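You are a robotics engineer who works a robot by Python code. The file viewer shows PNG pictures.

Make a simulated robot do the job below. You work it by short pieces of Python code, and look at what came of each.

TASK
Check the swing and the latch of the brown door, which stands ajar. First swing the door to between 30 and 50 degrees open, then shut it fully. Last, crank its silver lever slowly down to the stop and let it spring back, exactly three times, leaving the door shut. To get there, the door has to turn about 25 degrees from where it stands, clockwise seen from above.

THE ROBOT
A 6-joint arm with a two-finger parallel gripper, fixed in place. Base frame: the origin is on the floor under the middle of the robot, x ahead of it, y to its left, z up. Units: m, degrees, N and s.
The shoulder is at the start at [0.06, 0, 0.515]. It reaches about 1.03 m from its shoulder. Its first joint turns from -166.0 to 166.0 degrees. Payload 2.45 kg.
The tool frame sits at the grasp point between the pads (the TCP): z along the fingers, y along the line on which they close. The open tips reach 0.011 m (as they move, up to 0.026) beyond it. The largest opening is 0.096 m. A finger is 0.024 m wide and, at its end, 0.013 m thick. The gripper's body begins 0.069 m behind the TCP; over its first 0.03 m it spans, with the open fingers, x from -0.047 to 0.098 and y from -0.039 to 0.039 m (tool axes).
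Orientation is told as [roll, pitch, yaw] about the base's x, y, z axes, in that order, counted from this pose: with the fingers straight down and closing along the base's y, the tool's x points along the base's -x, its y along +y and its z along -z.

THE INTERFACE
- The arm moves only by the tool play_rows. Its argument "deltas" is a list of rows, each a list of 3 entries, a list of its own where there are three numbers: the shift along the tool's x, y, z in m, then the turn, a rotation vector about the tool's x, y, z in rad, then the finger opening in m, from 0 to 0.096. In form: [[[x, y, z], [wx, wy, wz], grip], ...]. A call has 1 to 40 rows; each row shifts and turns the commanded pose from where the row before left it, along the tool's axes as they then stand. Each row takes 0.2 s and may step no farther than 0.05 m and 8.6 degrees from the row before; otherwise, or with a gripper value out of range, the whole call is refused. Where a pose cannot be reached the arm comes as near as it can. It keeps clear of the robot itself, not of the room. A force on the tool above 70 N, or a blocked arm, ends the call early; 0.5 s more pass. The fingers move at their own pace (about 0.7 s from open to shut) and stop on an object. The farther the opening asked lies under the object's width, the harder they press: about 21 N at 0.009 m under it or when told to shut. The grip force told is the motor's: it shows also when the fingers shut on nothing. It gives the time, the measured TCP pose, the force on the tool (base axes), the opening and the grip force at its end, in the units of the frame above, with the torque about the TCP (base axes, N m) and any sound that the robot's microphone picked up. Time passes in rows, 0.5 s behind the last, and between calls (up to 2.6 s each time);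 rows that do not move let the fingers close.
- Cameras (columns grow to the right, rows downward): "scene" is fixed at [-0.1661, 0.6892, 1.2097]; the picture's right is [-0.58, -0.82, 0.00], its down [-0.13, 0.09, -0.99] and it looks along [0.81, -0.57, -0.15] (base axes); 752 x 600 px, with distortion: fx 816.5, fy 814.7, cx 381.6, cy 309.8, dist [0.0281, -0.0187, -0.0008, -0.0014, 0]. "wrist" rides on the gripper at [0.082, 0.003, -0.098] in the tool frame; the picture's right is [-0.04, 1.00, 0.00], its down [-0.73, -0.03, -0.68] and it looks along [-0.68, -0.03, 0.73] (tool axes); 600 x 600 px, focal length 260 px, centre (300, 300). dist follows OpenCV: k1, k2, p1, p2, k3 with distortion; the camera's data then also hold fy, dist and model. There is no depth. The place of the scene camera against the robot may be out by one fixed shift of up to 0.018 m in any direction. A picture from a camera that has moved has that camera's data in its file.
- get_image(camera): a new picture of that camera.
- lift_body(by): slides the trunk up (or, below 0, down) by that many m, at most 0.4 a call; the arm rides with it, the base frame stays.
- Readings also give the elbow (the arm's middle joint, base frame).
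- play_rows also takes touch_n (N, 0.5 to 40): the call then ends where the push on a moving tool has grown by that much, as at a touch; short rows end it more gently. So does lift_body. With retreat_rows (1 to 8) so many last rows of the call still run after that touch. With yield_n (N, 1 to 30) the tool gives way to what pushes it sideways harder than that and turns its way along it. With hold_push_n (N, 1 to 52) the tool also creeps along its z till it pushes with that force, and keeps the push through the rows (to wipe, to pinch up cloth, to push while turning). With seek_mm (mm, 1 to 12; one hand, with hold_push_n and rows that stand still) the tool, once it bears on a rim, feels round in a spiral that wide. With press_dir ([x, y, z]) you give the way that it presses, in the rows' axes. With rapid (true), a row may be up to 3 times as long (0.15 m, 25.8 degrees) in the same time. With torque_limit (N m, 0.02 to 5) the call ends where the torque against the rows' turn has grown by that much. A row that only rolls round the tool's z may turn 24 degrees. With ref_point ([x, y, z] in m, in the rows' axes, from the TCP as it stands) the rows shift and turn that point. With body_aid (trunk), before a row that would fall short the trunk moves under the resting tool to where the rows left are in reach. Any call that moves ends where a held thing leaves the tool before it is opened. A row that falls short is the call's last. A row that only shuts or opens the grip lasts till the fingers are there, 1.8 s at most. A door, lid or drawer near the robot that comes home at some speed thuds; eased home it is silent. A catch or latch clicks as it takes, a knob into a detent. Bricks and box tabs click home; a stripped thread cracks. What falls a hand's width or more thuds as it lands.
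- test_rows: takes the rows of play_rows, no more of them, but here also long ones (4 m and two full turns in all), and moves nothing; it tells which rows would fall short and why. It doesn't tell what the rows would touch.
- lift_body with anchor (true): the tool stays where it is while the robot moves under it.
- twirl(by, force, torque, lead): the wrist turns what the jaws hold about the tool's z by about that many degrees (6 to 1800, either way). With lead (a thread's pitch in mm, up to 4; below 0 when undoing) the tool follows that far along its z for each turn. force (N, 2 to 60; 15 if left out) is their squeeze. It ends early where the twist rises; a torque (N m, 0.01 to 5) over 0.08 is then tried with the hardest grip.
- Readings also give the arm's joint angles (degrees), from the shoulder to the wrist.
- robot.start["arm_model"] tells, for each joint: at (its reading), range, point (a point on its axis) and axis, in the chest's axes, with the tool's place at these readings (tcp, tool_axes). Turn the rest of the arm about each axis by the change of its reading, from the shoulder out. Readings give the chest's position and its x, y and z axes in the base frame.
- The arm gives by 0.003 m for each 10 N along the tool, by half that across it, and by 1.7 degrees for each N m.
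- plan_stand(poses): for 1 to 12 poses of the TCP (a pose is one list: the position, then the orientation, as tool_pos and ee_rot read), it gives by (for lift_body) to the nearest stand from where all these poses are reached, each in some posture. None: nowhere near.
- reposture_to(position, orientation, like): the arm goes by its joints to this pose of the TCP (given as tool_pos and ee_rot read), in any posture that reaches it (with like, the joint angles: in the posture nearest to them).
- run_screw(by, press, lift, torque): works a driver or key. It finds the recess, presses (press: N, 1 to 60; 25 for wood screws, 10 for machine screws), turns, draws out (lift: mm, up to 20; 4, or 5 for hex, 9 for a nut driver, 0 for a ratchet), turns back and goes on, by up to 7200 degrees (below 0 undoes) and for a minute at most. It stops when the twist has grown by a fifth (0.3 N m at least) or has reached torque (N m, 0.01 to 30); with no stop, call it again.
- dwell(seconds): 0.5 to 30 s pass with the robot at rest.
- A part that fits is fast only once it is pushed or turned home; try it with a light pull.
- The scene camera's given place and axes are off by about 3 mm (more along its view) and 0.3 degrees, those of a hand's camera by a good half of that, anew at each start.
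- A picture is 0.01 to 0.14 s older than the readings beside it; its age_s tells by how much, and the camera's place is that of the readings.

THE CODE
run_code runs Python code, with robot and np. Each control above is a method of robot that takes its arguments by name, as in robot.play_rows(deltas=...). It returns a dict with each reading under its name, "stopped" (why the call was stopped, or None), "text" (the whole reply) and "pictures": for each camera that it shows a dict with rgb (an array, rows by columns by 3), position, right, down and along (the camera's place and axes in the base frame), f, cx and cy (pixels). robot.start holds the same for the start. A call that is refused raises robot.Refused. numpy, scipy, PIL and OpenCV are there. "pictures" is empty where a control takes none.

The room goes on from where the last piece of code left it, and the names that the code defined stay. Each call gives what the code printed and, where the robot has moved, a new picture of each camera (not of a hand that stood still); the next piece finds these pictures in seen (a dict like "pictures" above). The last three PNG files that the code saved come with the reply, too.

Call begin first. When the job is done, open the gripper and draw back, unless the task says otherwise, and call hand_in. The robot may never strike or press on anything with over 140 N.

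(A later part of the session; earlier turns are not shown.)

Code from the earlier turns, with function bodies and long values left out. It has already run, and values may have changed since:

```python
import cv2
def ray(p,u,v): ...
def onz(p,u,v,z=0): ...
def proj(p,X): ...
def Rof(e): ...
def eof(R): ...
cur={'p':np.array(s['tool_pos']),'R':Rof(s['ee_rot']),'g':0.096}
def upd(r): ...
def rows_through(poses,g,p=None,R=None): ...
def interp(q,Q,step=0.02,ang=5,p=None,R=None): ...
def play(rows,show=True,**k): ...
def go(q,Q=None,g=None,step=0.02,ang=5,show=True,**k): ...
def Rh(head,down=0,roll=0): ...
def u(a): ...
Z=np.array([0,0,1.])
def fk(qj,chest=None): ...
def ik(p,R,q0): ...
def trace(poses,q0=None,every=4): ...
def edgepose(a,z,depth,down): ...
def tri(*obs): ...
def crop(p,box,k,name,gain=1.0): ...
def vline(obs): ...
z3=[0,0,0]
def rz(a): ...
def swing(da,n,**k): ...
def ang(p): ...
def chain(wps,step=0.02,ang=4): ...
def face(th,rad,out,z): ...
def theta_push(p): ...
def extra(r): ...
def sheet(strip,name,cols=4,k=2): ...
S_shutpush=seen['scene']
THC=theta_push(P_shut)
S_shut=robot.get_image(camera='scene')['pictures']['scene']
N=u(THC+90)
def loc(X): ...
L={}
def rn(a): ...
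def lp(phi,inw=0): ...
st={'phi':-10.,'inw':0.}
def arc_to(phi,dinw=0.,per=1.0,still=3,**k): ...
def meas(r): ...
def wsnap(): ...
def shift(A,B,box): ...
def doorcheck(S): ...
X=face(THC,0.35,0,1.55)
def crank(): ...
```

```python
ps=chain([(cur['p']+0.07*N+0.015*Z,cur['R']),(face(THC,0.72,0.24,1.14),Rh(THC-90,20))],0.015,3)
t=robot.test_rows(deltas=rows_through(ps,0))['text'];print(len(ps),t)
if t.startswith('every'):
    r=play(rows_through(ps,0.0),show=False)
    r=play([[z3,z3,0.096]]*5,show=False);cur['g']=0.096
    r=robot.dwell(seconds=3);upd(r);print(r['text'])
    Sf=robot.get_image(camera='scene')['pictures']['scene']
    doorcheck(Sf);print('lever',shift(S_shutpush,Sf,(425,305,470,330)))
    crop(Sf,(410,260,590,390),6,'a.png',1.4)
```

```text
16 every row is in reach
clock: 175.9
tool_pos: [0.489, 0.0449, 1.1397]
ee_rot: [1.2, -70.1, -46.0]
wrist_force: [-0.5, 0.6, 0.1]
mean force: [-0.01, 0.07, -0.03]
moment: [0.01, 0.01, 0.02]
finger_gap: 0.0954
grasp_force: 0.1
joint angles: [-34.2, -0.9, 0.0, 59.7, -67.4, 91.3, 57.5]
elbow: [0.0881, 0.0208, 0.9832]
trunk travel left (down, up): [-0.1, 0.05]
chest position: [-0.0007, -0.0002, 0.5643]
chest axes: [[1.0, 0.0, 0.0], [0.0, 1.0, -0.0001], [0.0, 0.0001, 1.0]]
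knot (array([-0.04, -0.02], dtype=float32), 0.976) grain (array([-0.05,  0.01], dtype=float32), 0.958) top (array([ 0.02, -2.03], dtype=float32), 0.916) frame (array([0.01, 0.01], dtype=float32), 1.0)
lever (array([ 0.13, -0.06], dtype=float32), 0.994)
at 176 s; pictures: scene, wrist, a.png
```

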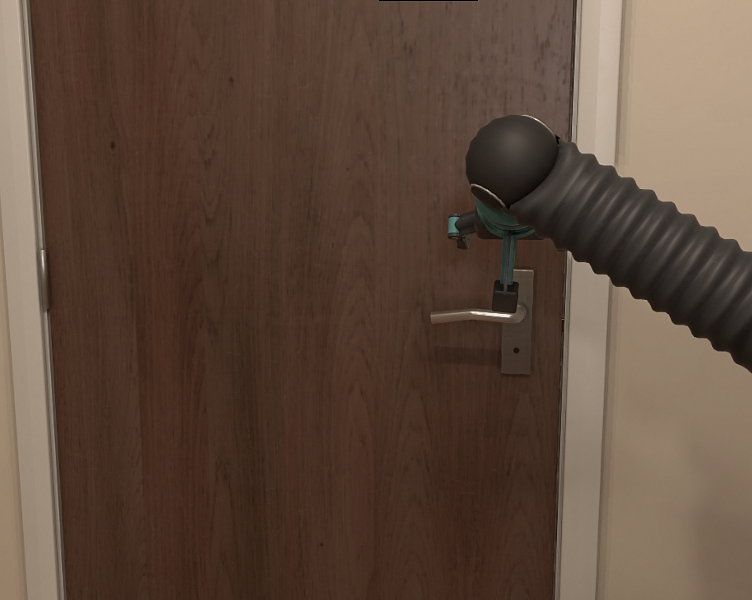

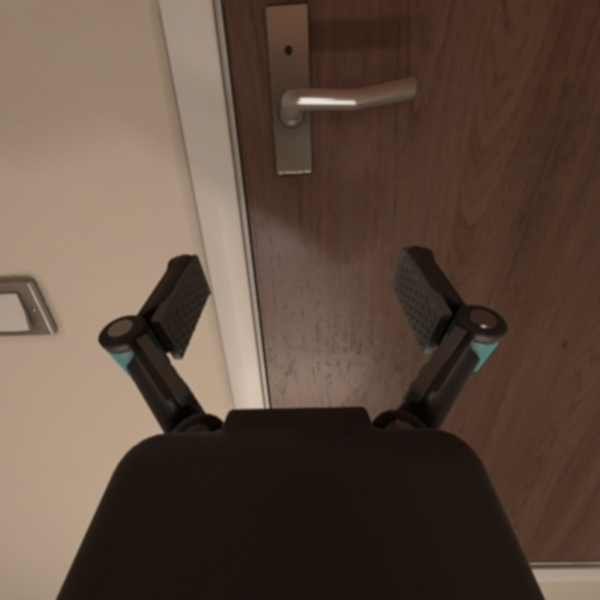

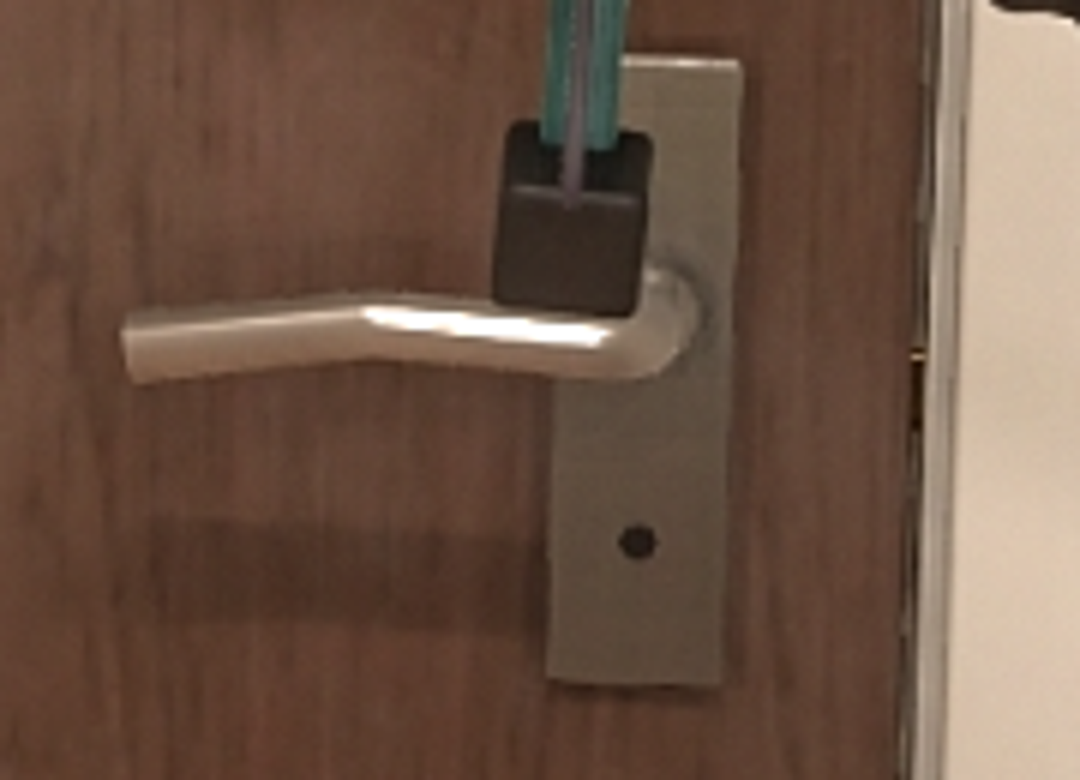

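Request:
hand_in()

```text
Handed in.
```

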